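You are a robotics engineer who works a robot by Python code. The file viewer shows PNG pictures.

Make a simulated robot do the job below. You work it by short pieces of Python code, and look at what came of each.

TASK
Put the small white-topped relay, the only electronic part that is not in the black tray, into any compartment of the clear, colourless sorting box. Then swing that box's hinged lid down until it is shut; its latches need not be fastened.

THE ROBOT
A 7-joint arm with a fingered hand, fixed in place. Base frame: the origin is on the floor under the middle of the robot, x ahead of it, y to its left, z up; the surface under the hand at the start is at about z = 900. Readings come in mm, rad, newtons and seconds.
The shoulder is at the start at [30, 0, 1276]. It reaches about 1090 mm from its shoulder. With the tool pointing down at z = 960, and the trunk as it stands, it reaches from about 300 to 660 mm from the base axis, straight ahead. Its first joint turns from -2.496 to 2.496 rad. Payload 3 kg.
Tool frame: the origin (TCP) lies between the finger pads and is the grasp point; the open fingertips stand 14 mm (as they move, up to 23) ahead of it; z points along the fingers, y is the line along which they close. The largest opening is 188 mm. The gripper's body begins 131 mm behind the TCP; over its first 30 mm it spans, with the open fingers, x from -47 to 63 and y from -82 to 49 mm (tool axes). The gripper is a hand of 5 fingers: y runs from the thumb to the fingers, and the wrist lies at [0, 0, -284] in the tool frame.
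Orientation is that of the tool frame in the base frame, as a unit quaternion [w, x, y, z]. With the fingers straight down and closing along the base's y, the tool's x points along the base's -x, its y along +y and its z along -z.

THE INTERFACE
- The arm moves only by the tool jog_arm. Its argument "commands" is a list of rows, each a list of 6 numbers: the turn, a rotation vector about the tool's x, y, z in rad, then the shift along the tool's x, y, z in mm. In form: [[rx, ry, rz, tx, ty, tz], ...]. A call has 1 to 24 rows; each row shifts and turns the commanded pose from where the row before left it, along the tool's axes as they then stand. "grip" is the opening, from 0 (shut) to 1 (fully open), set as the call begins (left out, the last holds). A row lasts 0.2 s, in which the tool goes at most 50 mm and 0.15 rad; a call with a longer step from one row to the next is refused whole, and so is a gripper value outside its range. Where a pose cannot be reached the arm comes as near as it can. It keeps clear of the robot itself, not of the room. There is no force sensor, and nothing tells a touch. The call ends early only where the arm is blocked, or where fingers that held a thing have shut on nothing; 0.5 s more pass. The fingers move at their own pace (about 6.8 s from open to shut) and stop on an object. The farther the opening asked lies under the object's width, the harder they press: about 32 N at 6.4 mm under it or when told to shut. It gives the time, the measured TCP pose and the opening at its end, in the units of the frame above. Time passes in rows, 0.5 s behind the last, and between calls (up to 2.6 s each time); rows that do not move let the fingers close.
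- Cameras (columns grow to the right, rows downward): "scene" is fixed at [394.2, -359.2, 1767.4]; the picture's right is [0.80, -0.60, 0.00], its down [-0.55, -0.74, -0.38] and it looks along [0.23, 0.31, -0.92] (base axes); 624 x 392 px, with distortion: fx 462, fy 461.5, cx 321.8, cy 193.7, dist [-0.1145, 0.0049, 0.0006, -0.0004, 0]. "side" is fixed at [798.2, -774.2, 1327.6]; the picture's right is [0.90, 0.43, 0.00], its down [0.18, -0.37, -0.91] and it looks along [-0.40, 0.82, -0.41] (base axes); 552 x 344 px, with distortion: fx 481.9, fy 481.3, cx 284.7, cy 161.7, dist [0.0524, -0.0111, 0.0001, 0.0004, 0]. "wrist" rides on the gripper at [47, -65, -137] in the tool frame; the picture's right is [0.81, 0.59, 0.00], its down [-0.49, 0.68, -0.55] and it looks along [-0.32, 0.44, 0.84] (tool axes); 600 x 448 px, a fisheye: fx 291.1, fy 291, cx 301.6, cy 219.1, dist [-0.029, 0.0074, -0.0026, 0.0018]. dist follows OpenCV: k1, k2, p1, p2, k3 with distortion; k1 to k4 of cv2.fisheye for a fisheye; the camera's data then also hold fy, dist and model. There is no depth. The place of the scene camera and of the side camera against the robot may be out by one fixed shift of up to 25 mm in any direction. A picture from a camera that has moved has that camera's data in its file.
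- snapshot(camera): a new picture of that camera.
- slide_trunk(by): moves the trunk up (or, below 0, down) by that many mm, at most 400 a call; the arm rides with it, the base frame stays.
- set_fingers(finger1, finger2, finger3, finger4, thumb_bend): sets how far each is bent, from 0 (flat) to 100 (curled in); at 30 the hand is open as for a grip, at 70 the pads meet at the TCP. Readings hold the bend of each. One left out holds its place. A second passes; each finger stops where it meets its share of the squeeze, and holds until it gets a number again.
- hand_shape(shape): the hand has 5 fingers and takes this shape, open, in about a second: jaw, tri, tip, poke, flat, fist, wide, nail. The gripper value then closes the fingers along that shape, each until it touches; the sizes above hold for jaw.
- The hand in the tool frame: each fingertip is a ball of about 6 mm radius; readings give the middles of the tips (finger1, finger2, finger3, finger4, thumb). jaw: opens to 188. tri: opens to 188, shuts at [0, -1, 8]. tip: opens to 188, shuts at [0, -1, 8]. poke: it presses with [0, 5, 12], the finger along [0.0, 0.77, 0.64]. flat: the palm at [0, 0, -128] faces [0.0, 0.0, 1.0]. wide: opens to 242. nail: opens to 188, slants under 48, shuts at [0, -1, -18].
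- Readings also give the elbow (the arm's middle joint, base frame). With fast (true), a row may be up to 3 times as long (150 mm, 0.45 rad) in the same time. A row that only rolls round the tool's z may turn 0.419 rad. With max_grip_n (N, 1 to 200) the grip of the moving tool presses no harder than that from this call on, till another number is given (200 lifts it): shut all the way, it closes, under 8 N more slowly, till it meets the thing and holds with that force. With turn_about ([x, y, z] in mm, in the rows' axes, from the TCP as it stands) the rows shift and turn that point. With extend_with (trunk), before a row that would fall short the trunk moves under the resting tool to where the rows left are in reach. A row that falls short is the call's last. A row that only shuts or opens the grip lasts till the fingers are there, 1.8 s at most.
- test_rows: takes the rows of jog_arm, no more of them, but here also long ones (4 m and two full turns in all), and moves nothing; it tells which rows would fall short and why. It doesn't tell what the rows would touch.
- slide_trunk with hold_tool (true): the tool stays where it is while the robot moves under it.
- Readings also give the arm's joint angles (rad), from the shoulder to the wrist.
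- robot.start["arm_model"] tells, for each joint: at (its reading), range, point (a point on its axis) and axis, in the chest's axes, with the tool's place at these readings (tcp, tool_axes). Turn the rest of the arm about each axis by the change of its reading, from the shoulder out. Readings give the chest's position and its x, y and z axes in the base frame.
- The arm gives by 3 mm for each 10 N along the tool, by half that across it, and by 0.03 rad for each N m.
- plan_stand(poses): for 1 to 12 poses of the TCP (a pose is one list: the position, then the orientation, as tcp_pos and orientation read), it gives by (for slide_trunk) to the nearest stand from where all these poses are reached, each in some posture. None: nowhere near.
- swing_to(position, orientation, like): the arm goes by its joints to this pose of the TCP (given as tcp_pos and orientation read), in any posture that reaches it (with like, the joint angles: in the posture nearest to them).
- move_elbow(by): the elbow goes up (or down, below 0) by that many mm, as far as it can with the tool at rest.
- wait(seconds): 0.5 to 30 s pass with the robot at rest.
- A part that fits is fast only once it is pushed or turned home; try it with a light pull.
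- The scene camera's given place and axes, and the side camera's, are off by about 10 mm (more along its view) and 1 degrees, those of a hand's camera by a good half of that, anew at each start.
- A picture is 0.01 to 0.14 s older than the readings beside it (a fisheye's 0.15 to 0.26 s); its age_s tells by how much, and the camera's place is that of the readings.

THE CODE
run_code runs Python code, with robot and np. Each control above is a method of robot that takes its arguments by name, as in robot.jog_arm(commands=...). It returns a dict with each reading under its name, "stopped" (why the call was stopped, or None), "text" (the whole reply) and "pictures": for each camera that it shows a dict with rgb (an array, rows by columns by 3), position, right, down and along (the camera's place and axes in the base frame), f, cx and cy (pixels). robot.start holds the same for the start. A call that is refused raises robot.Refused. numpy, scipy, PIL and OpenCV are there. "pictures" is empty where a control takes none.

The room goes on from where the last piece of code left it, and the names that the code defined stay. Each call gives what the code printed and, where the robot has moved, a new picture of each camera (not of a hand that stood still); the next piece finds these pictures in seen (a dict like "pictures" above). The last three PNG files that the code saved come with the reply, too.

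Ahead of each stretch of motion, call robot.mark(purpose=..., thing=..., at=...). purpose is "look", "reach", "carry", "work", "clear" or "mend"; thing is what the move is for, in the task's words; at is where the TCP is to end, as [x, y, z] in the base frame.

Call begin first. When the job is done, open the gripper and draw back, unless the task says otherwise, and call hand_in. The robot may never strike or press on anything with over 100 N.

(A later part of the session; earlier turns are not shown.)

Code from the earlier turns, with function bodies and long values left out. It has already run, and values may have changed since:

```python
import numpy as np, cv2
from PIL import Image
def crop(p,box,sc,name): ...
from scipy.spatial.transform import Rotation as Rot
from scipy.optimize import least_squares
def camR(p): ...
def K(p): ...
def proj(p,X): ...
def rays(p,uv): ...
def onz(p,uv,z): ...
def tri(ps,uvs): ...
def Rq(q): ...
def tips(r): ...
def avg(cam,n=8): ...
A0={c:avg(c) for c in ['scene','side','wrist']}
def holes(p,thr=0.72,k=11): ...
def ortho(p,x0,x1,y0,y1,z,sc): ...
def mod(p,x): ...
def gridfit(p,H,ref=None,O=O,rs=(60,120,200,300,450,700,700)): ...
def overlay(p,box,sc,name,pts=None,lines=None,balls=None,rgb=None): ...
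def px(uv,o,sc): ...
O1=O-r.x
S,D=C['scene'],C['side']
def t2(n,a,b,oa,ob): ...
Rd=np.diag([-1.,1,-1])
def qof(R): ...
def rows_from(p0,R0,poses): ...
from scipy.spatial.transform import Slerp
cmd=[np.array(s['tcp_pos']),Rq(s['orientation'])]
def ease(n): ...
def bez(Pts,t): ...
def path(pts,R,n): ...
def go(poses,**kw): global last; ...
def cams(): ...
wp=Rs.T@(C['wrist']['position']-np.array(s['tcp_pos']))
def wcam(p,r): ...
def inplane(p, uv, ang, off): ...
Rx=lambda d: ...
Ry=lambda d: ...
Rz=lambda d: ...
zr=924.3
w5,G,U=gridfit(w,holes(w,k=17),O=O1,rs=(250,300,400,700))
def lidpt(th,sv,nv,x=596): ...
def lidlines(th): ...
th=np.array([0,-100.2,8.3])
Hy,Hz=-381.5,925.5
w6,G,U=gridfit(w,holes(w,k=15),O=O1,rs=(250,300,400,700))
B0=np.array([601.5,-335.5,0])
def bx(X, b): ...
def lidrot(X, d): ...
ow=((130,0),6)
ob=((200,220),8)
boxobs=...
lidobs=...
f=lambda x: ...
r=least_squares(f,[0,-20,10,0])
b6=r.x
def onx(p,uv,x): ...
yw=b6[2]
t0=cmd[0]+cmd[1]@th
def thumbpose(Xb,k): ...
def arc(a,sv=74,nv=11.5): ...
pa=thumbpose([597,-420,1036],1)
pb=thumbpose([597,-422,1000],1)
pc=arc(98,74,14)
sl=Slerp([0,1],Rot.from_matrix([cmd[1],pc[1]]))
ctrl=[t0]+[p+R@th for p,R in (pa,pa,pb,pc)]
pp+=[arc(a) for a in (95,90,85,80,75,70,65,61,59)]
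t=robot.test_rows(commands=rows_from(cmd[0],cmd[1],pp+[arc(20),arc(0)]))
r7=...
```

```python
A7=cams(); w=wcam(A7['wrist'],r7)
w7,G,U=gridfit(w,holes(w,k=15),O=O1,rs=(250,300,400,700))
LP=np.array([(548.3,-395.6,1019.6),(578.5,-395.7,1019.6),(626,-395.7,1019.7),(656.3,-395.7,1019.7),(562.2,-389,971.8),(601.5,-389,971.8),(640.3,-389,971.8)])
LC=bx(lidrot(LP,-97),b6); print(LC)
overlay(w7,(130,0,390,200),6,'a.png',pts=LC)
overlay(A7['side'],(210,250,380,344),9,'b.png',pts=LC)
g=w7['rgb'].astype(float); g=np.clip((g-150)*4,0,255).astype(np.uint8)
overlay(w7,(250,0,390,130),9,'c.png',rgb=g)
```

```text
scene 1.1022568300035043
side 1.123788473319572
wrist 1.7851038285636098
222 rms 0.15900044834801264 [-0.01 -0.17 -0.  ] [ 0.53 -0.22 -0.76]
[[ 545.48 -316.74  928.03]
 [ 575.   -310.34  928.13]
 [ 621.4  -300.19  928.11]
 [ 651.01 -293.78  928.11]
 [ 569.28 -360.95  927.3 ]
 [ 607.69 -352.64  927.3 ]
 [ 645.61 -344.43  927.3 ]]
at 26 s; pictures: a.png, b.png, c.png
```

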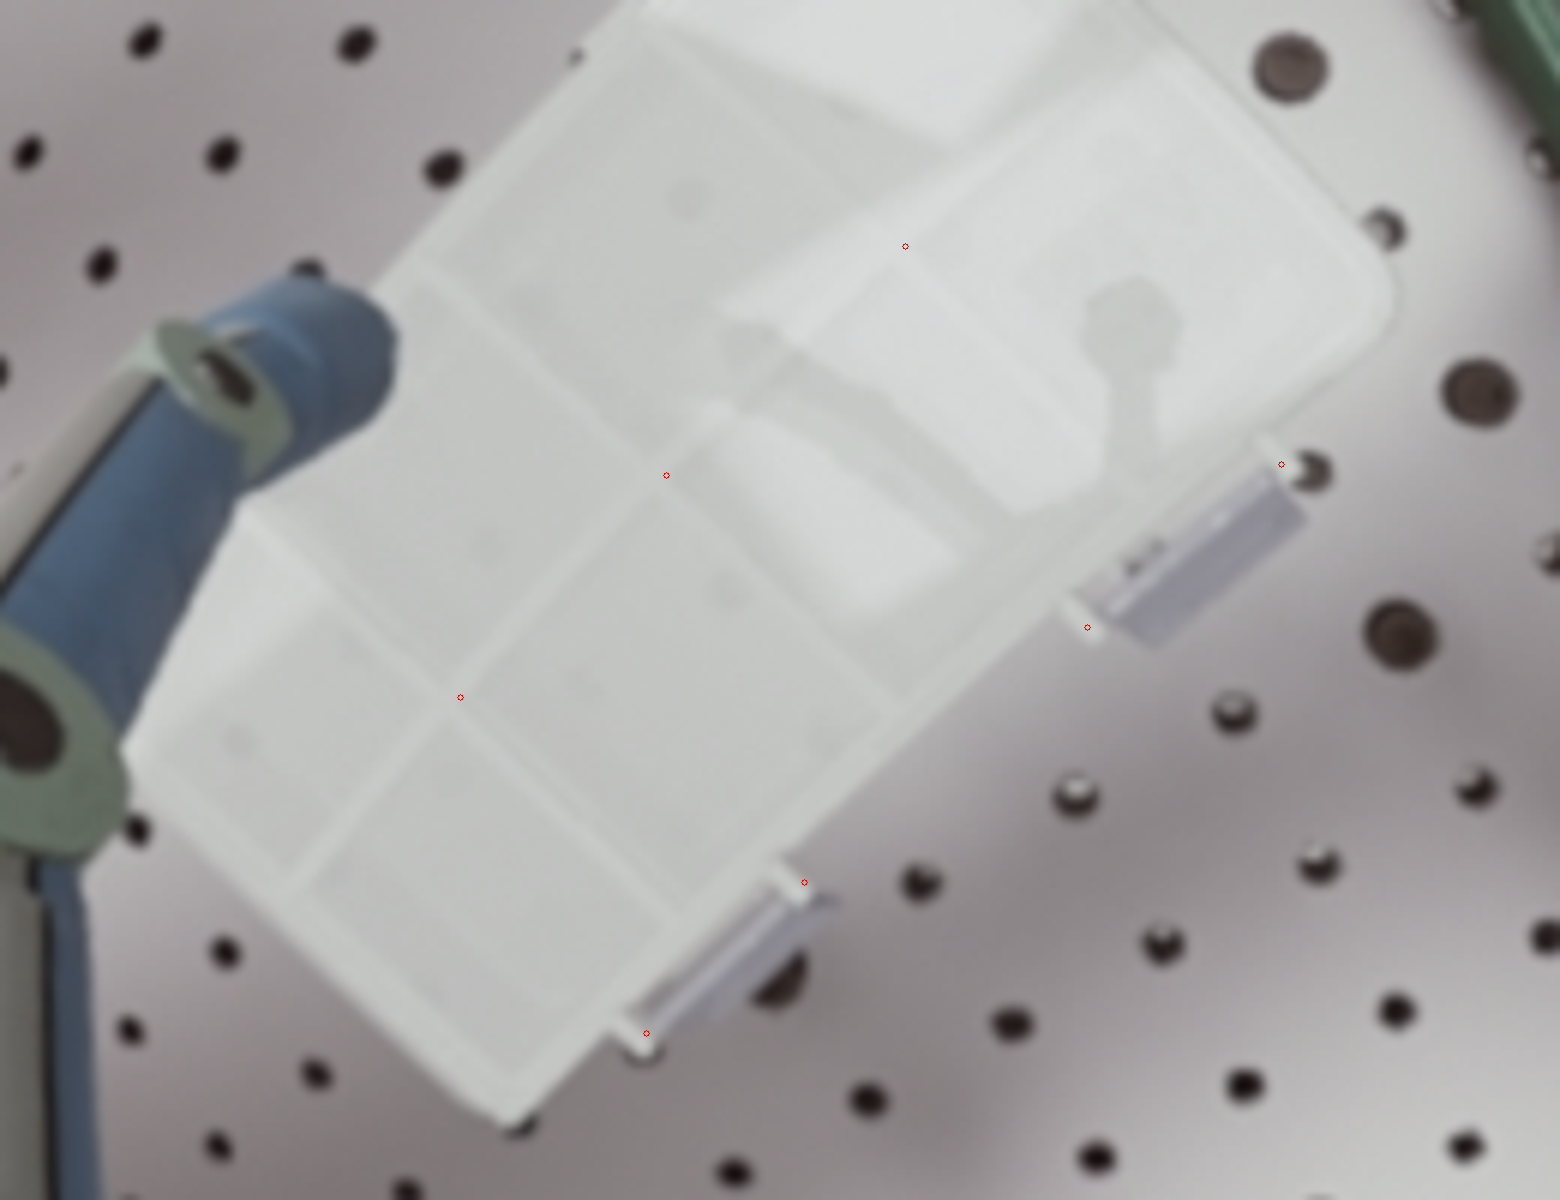

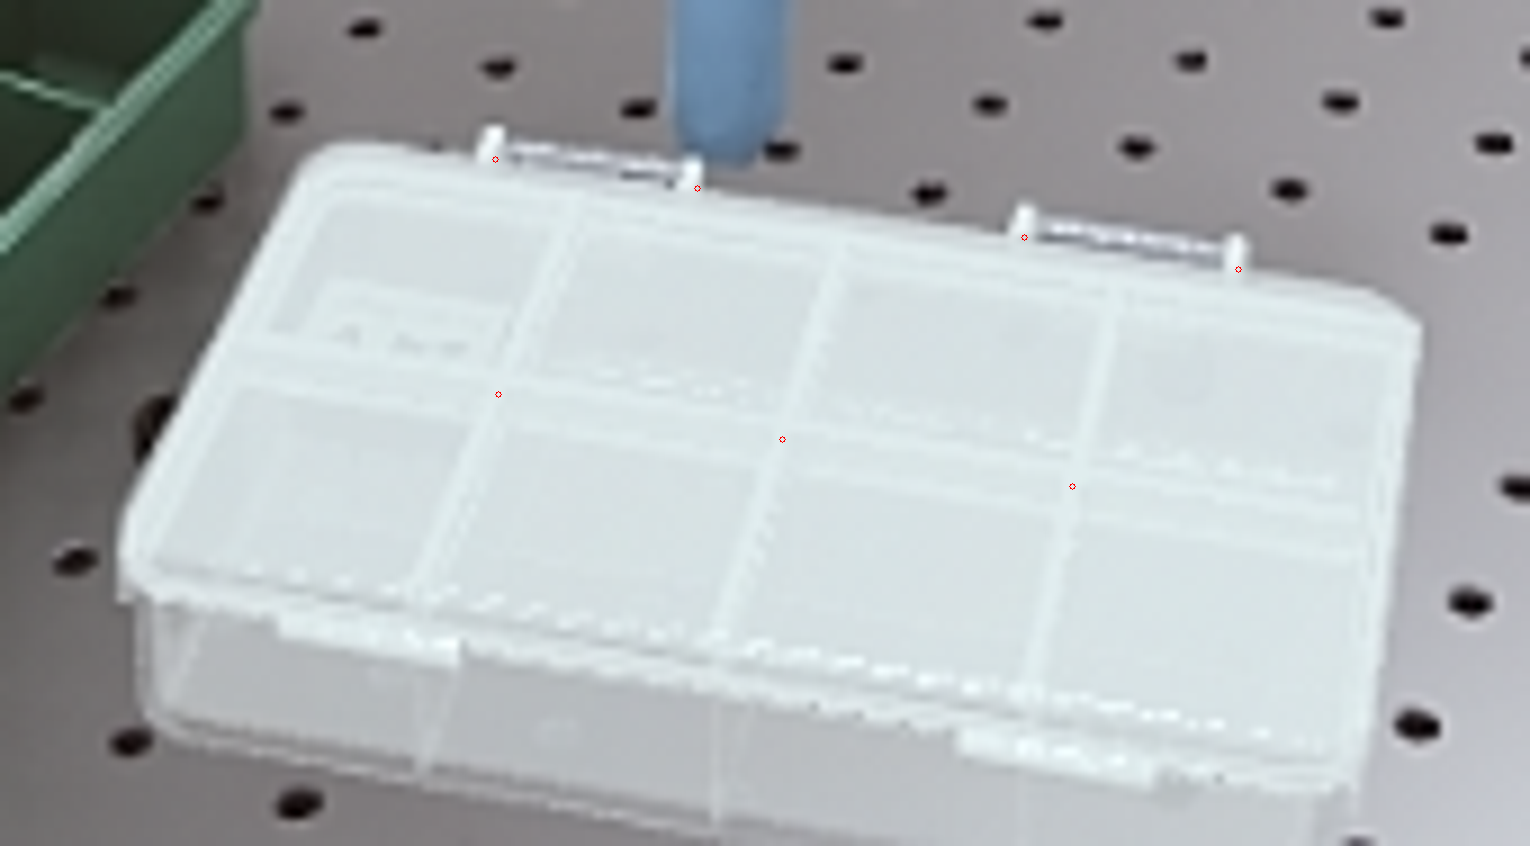

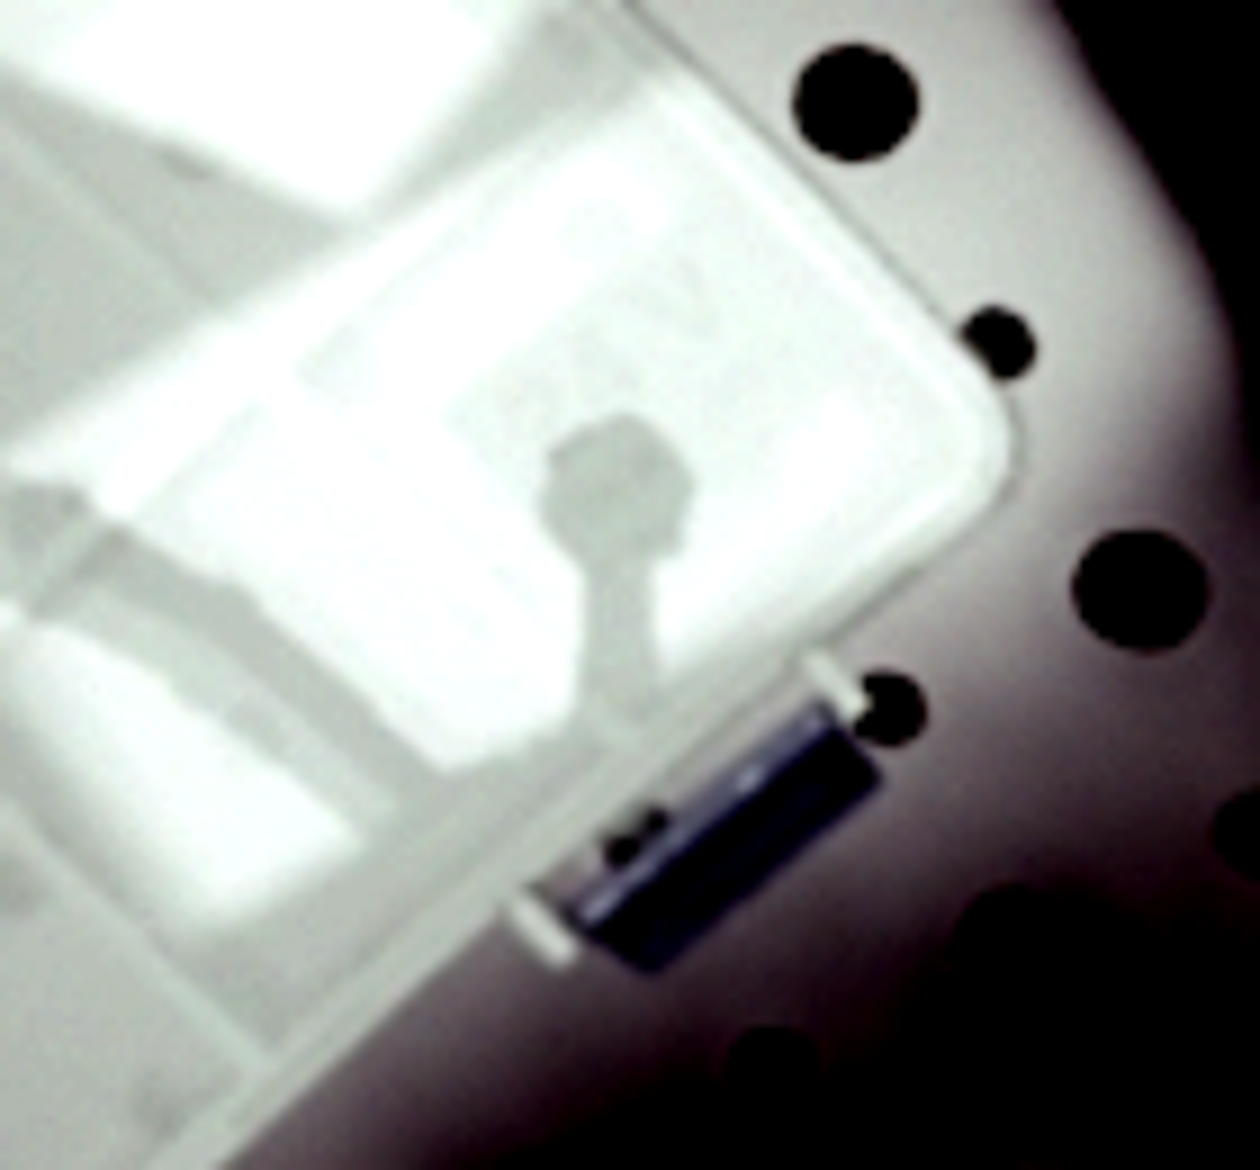

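```python
d=rays(w7,px((617,490),(250,0),9))[0]; db=Rz(-yw)@d; print(db,np.degrees(np.arctan2(db[:2],-db[2])))
print('nadir px',(proj(w7,w7['position']-[0,0,100])+.5-[250,0])*9)
ow=((130,0),6); ob=((210,250),9)
for n,a,b in [('lug0',(1283,462),(493,143)),('lug1',(1085,622),(692,172)),('lug2',(797,885),(1024,220)),('lug3',(637,1037),(1236,252)),('rib2',(660,475),(787,420)),('rib3',(455,695),(1080,468))]:
    print(n,tri([w7,D],[px(a,*ow),px(b,*ob)]))
# mirror image of the thumb tip for several lid tilts
T7=tips(r7)
for a in (0,1,2,3,4):
    n=Rz(yw)@np.array([0,-np.sin(np.radians(a)),np.cos(np.radians(a))]); o=bx([601.5,Hy,929.5],b6)[0]
    m=lambda X:X-2*((X-o)@n)*n
    print(a,(proj(w7,[m(T7[4]),m(w7['position'])])+.5-[130,0]).ravel()*6)
g=A7['side']['rgb'].astype(float); g=np.clip((g-150)*2.6,0,255).astype(np.uint8)
overlay(D,(210,250,380,344),9,'b.png',rgb=g)
```

```text
[-0.02 -0.01 -1.  ] [-1.01 -0.69]
nadir px [[603.5  542.86]]
lug0 (array([ 545.42, -317.21,  931.27]), [np.float64(0.03511150108899283), np.float64(0.03511150108904159)])
lug1 (array([ 574.63, -311.42,  931.69]), [np.float64(0.04762903401018845), np.float64(0.047629034010078994)])
lug2 (array([ 621.43, -300.9 ,  931.52]), [np.float64(0.13457078587618954), np.float64(0.13457078587636498)])
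lug3 (array([ 650.78, -294.82,  931.71]), [np.float64(0.05089810409626464), np.float64(0.050898104096334135)])
rib2 (array([ 607.83, -352.66,  930.54]), [np.float64(0.3911334952880014), np.float64(0.39113349528789226)])
rib3 (array([ 645.65, -344.56,  930.06]), [np.float64(0.9143102798233408), np.float64(0.9143102798231932)])
0 [ 698.33  340.84 1122.33  361.91]
1 [ 707.18  350.52 1143.71  384.23]
2 [ 715.84  360.17 1164.99  406.67]
3 [ 724.3   369.78 1186.17  429.24]
4 [ 732.54  379.34 1207.24  451.93]
at 26 s; pictures: b.png
```

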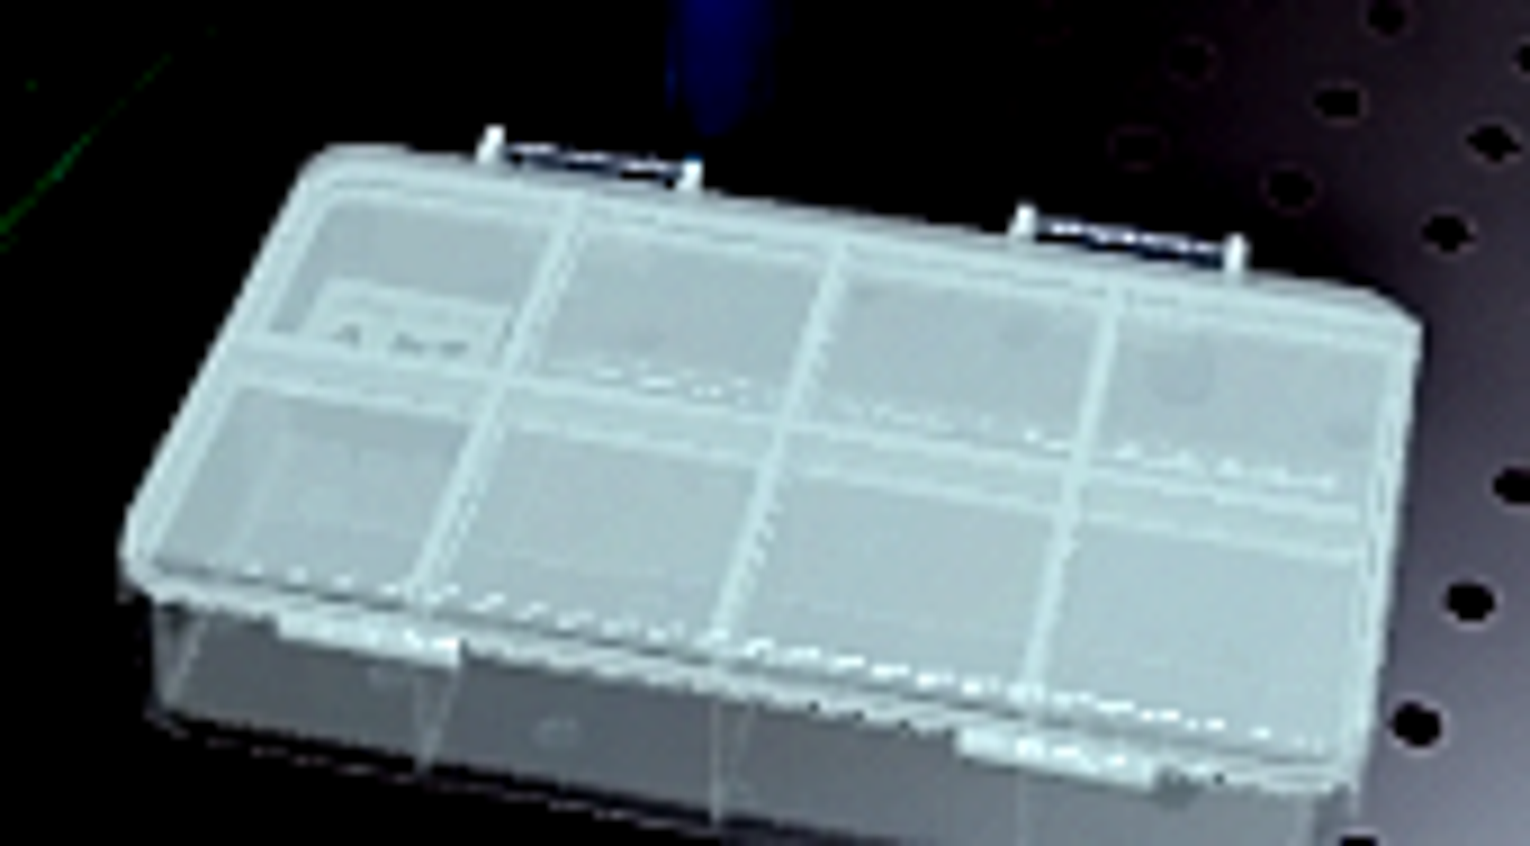

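```python
R7=Rq(r7['orientation']); p7=np.array(r7['tcp_pos']); w=wcam(A7['wrist'],r7)
def knuck(uv,off):
    d=R7.T@rays(w,uv)[0]; t=(off-wp[0])/d[0]; X=wp+t*d; X[0]=0; return X
kn=[knuck((132,120),9),knuck((167,62),8)]; print(kn)
sh=w7['position']-w['position']
KN=[p7+R7@k+sh for k in [np.array([0,-35,-135.])]+kn+[th]]
g=w7['rgb'].astype(float); g=np.clip((g-180)*6,0,255).astype(np.uint8)
L=[];Bs=[]
for a in (0,3):
    n=Rz(yw)@np.array([0,-np.sin(np.radians(a)),np.cos(np.radians(a))]); o=bx([601.5,Hy,932],b6)[0]
    m=lambda X:X-2*((X-o)@n)*n
    L.append([m(k) for k in KN]); Bs+= [m(k) for k in KN[1:]]
    L.append([m(w7['position']-15*w7['along']),m(p7+R7@np.array([20,-28,-150.])+sh)])
overlay(w7,(230,20,350,120),11,'a.png',rgb=g,lines=L,balls=Bs)
```

```text
[array([  0.  , -78.14, -77.58]), array([  0.  , -93.98, -33.21])]
at 26 s; pictures: a.png
```

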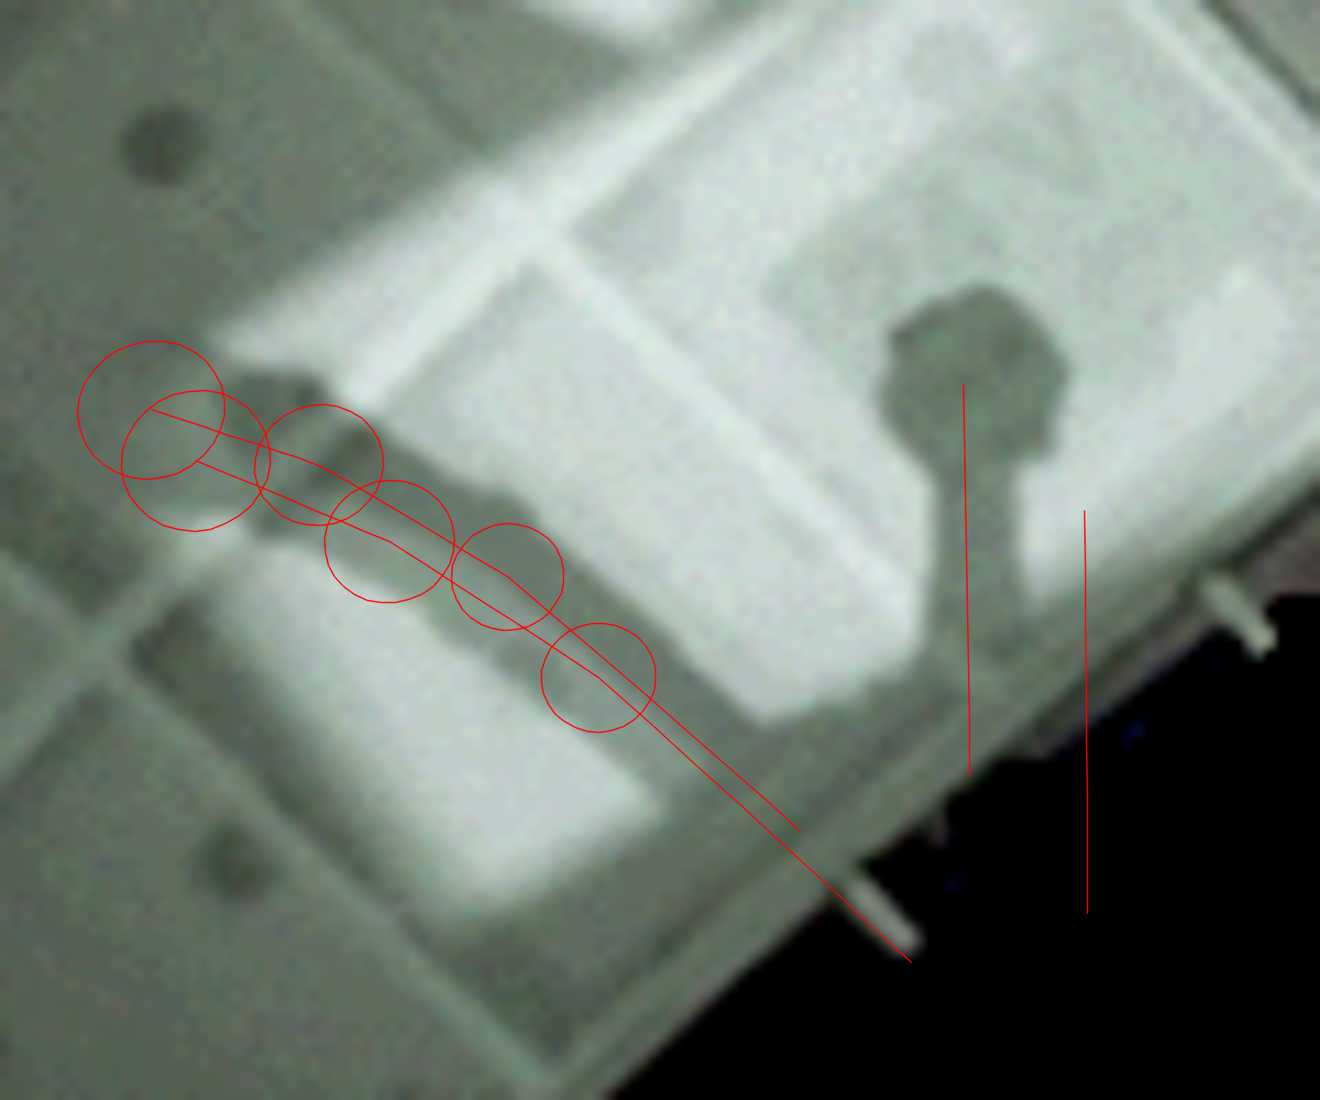

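```python
robot.mark(purpose='clear',thing="clear sorting box's hinged lid",at=[590,-185,1085])
r8=go(path([(596,-255,1050),(590,-185,1085)],Rz(6)@Rd,9))
A8=cams()
overlay(A8['scene'],(265,40,500,392),4,'a.png')
overlay(A8['side'],(30,150,552,344),3,'b.png')
df=np.abs(A8['side']['rgb'].astype(int)-A0['side']['rgb']).max(2); Image.fromarray(np.clip(df*3,0,255).astype(np.uint8)).resize((1104,688)).save('c.png')
```

```text
time: 28.1
tcp_pos: [589.7, -185.5, 1085.4]
orientation: [0.0, -0.05, 0.999, 0.001]
finger_gap: 187.7
shape: tri
bend: [0.0, 30.0, 30.0, 0.0, 30.0]
fingertips: [[137.7, -45.6, -17.5], [58.5, 81.6, 8.3], [-59.3, 82.6, 7.9], [-139.2, -45.7, -19.0], [0.4, -100.3, 7.4]]
joint angles: [0.412, 0.407, -0.068, 0.188, 0.054, 0.387, -1.974]
elbow: [425.9, -135.0, 1514.6]
joints allow a turn about the tool's z of: [5.236, -1.047]
trunk travel left (down, up): [-384.0, 106.0]
chest position: [0.1, 0.8, 1361.2]
chest axes: [[1.0, 0.0, -0.0001], [0.0, 1.0, 0.0001], [0.0001, -0.0001, 1.0]]
cmd [ 590. -185. 1085.] err [-0.3 -0.5  0.4]
[[ 457.24 -244.66 1102.8 ]
 [ 523.34 -110.13 1077.26]
 [ 640.46  -97.38 1077.67]
 [ 732.77 -217.11 1104.32]
 [ 599.32 -285.32 1077.8 ]]
scene 1.1000894573922395
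side 1.1254757215324087
wrist 1.4375261263471888
at 28 s; pictures: scene, wrist, side, a.png, b.png, c.png
```

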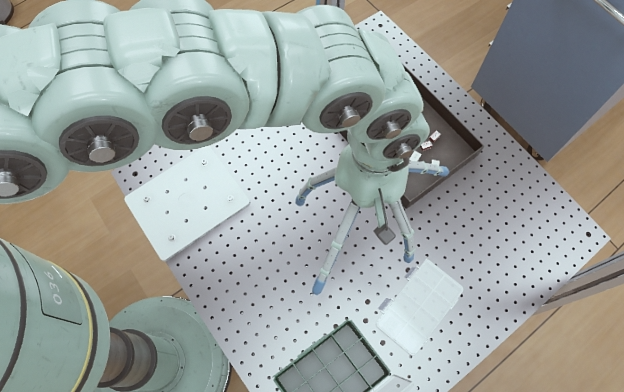

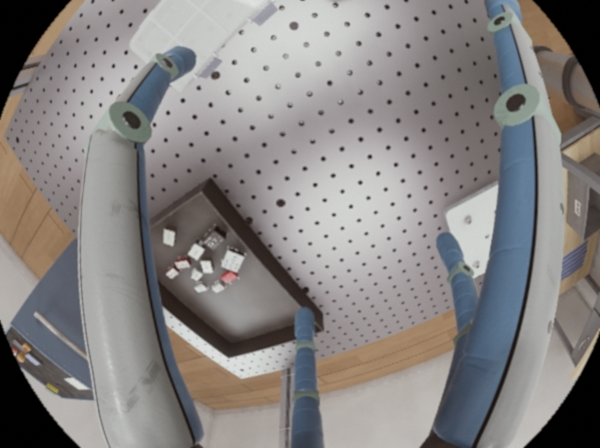

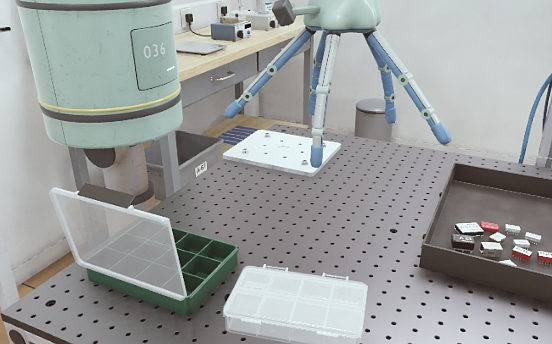

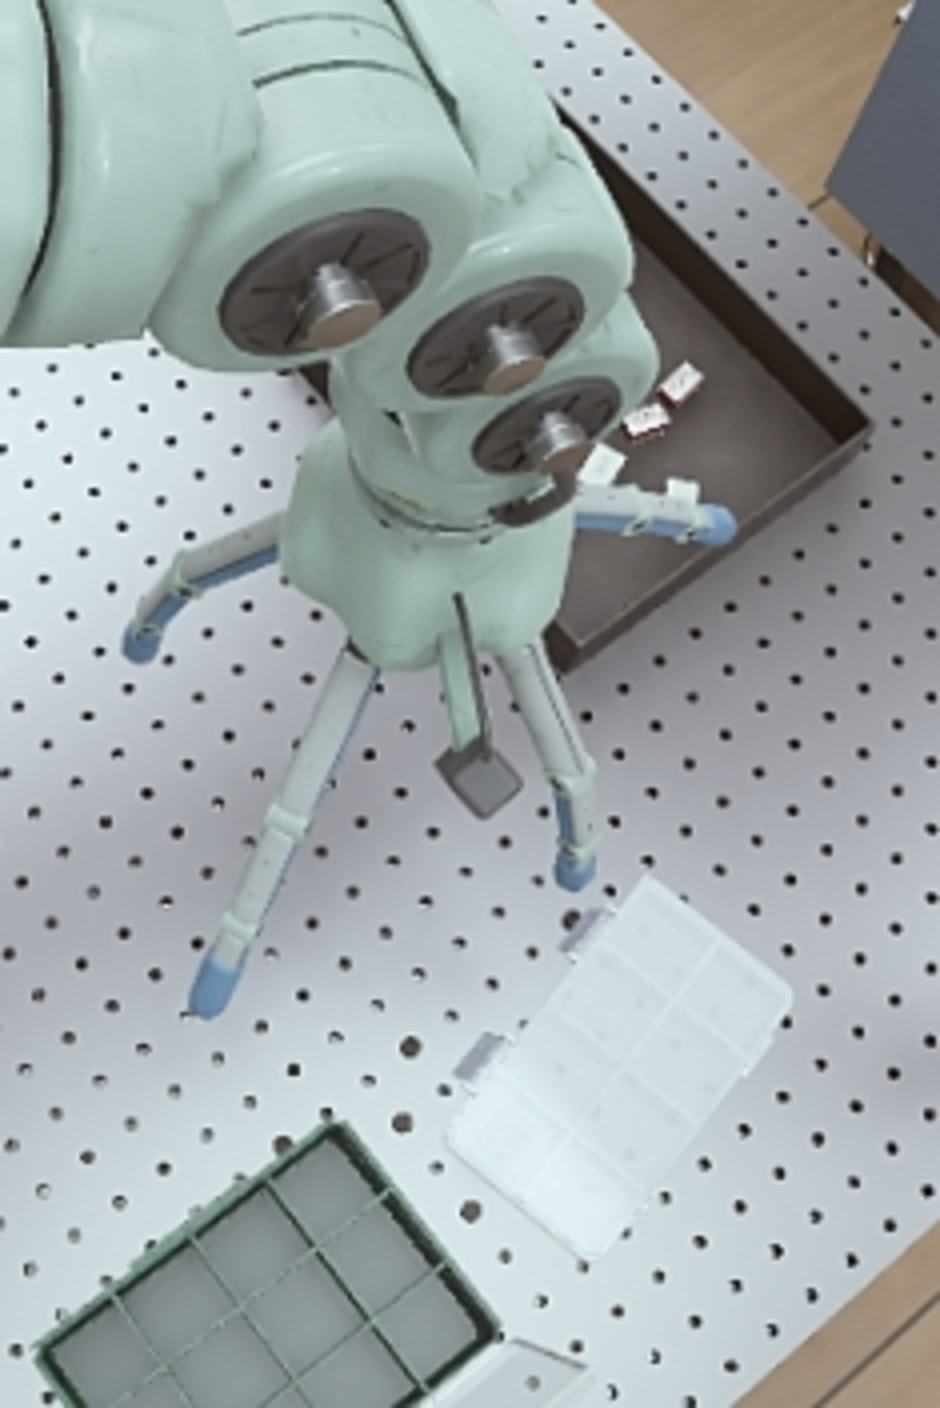

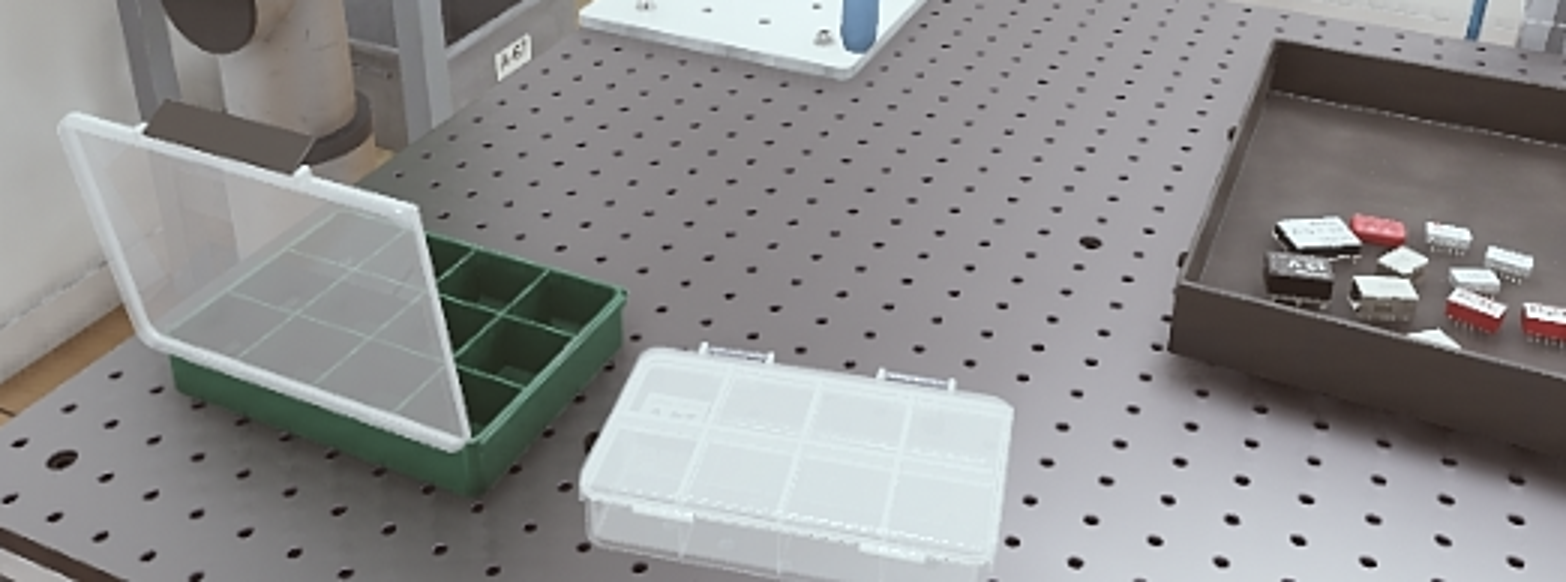

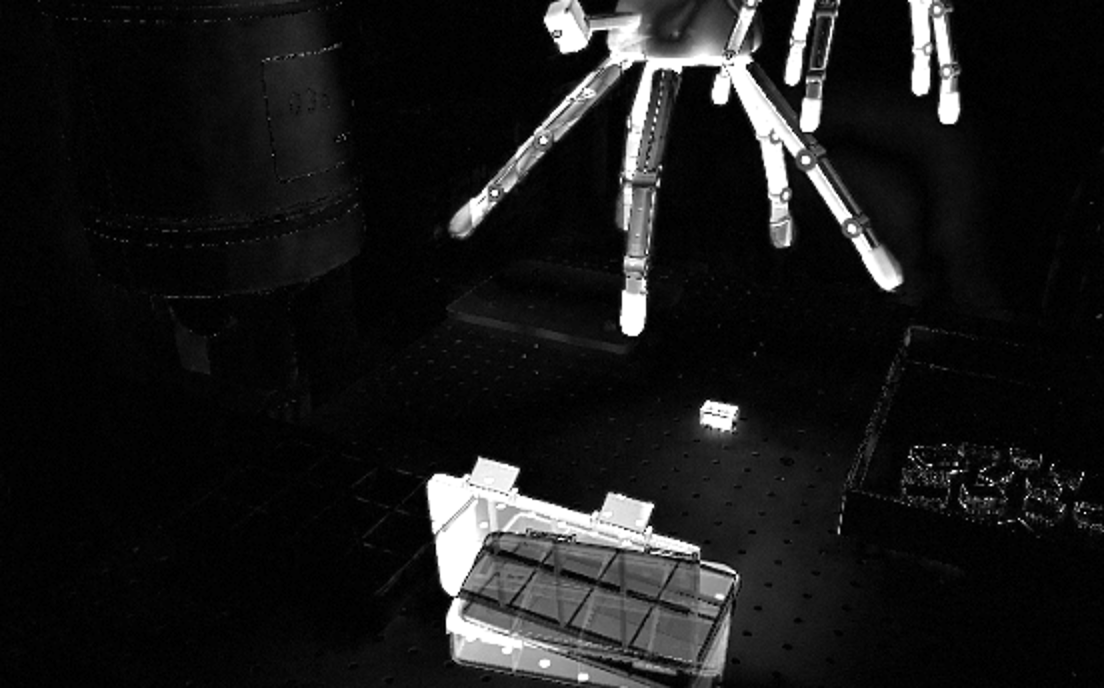

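Request:
hand_in()

```text
Handed in.
```

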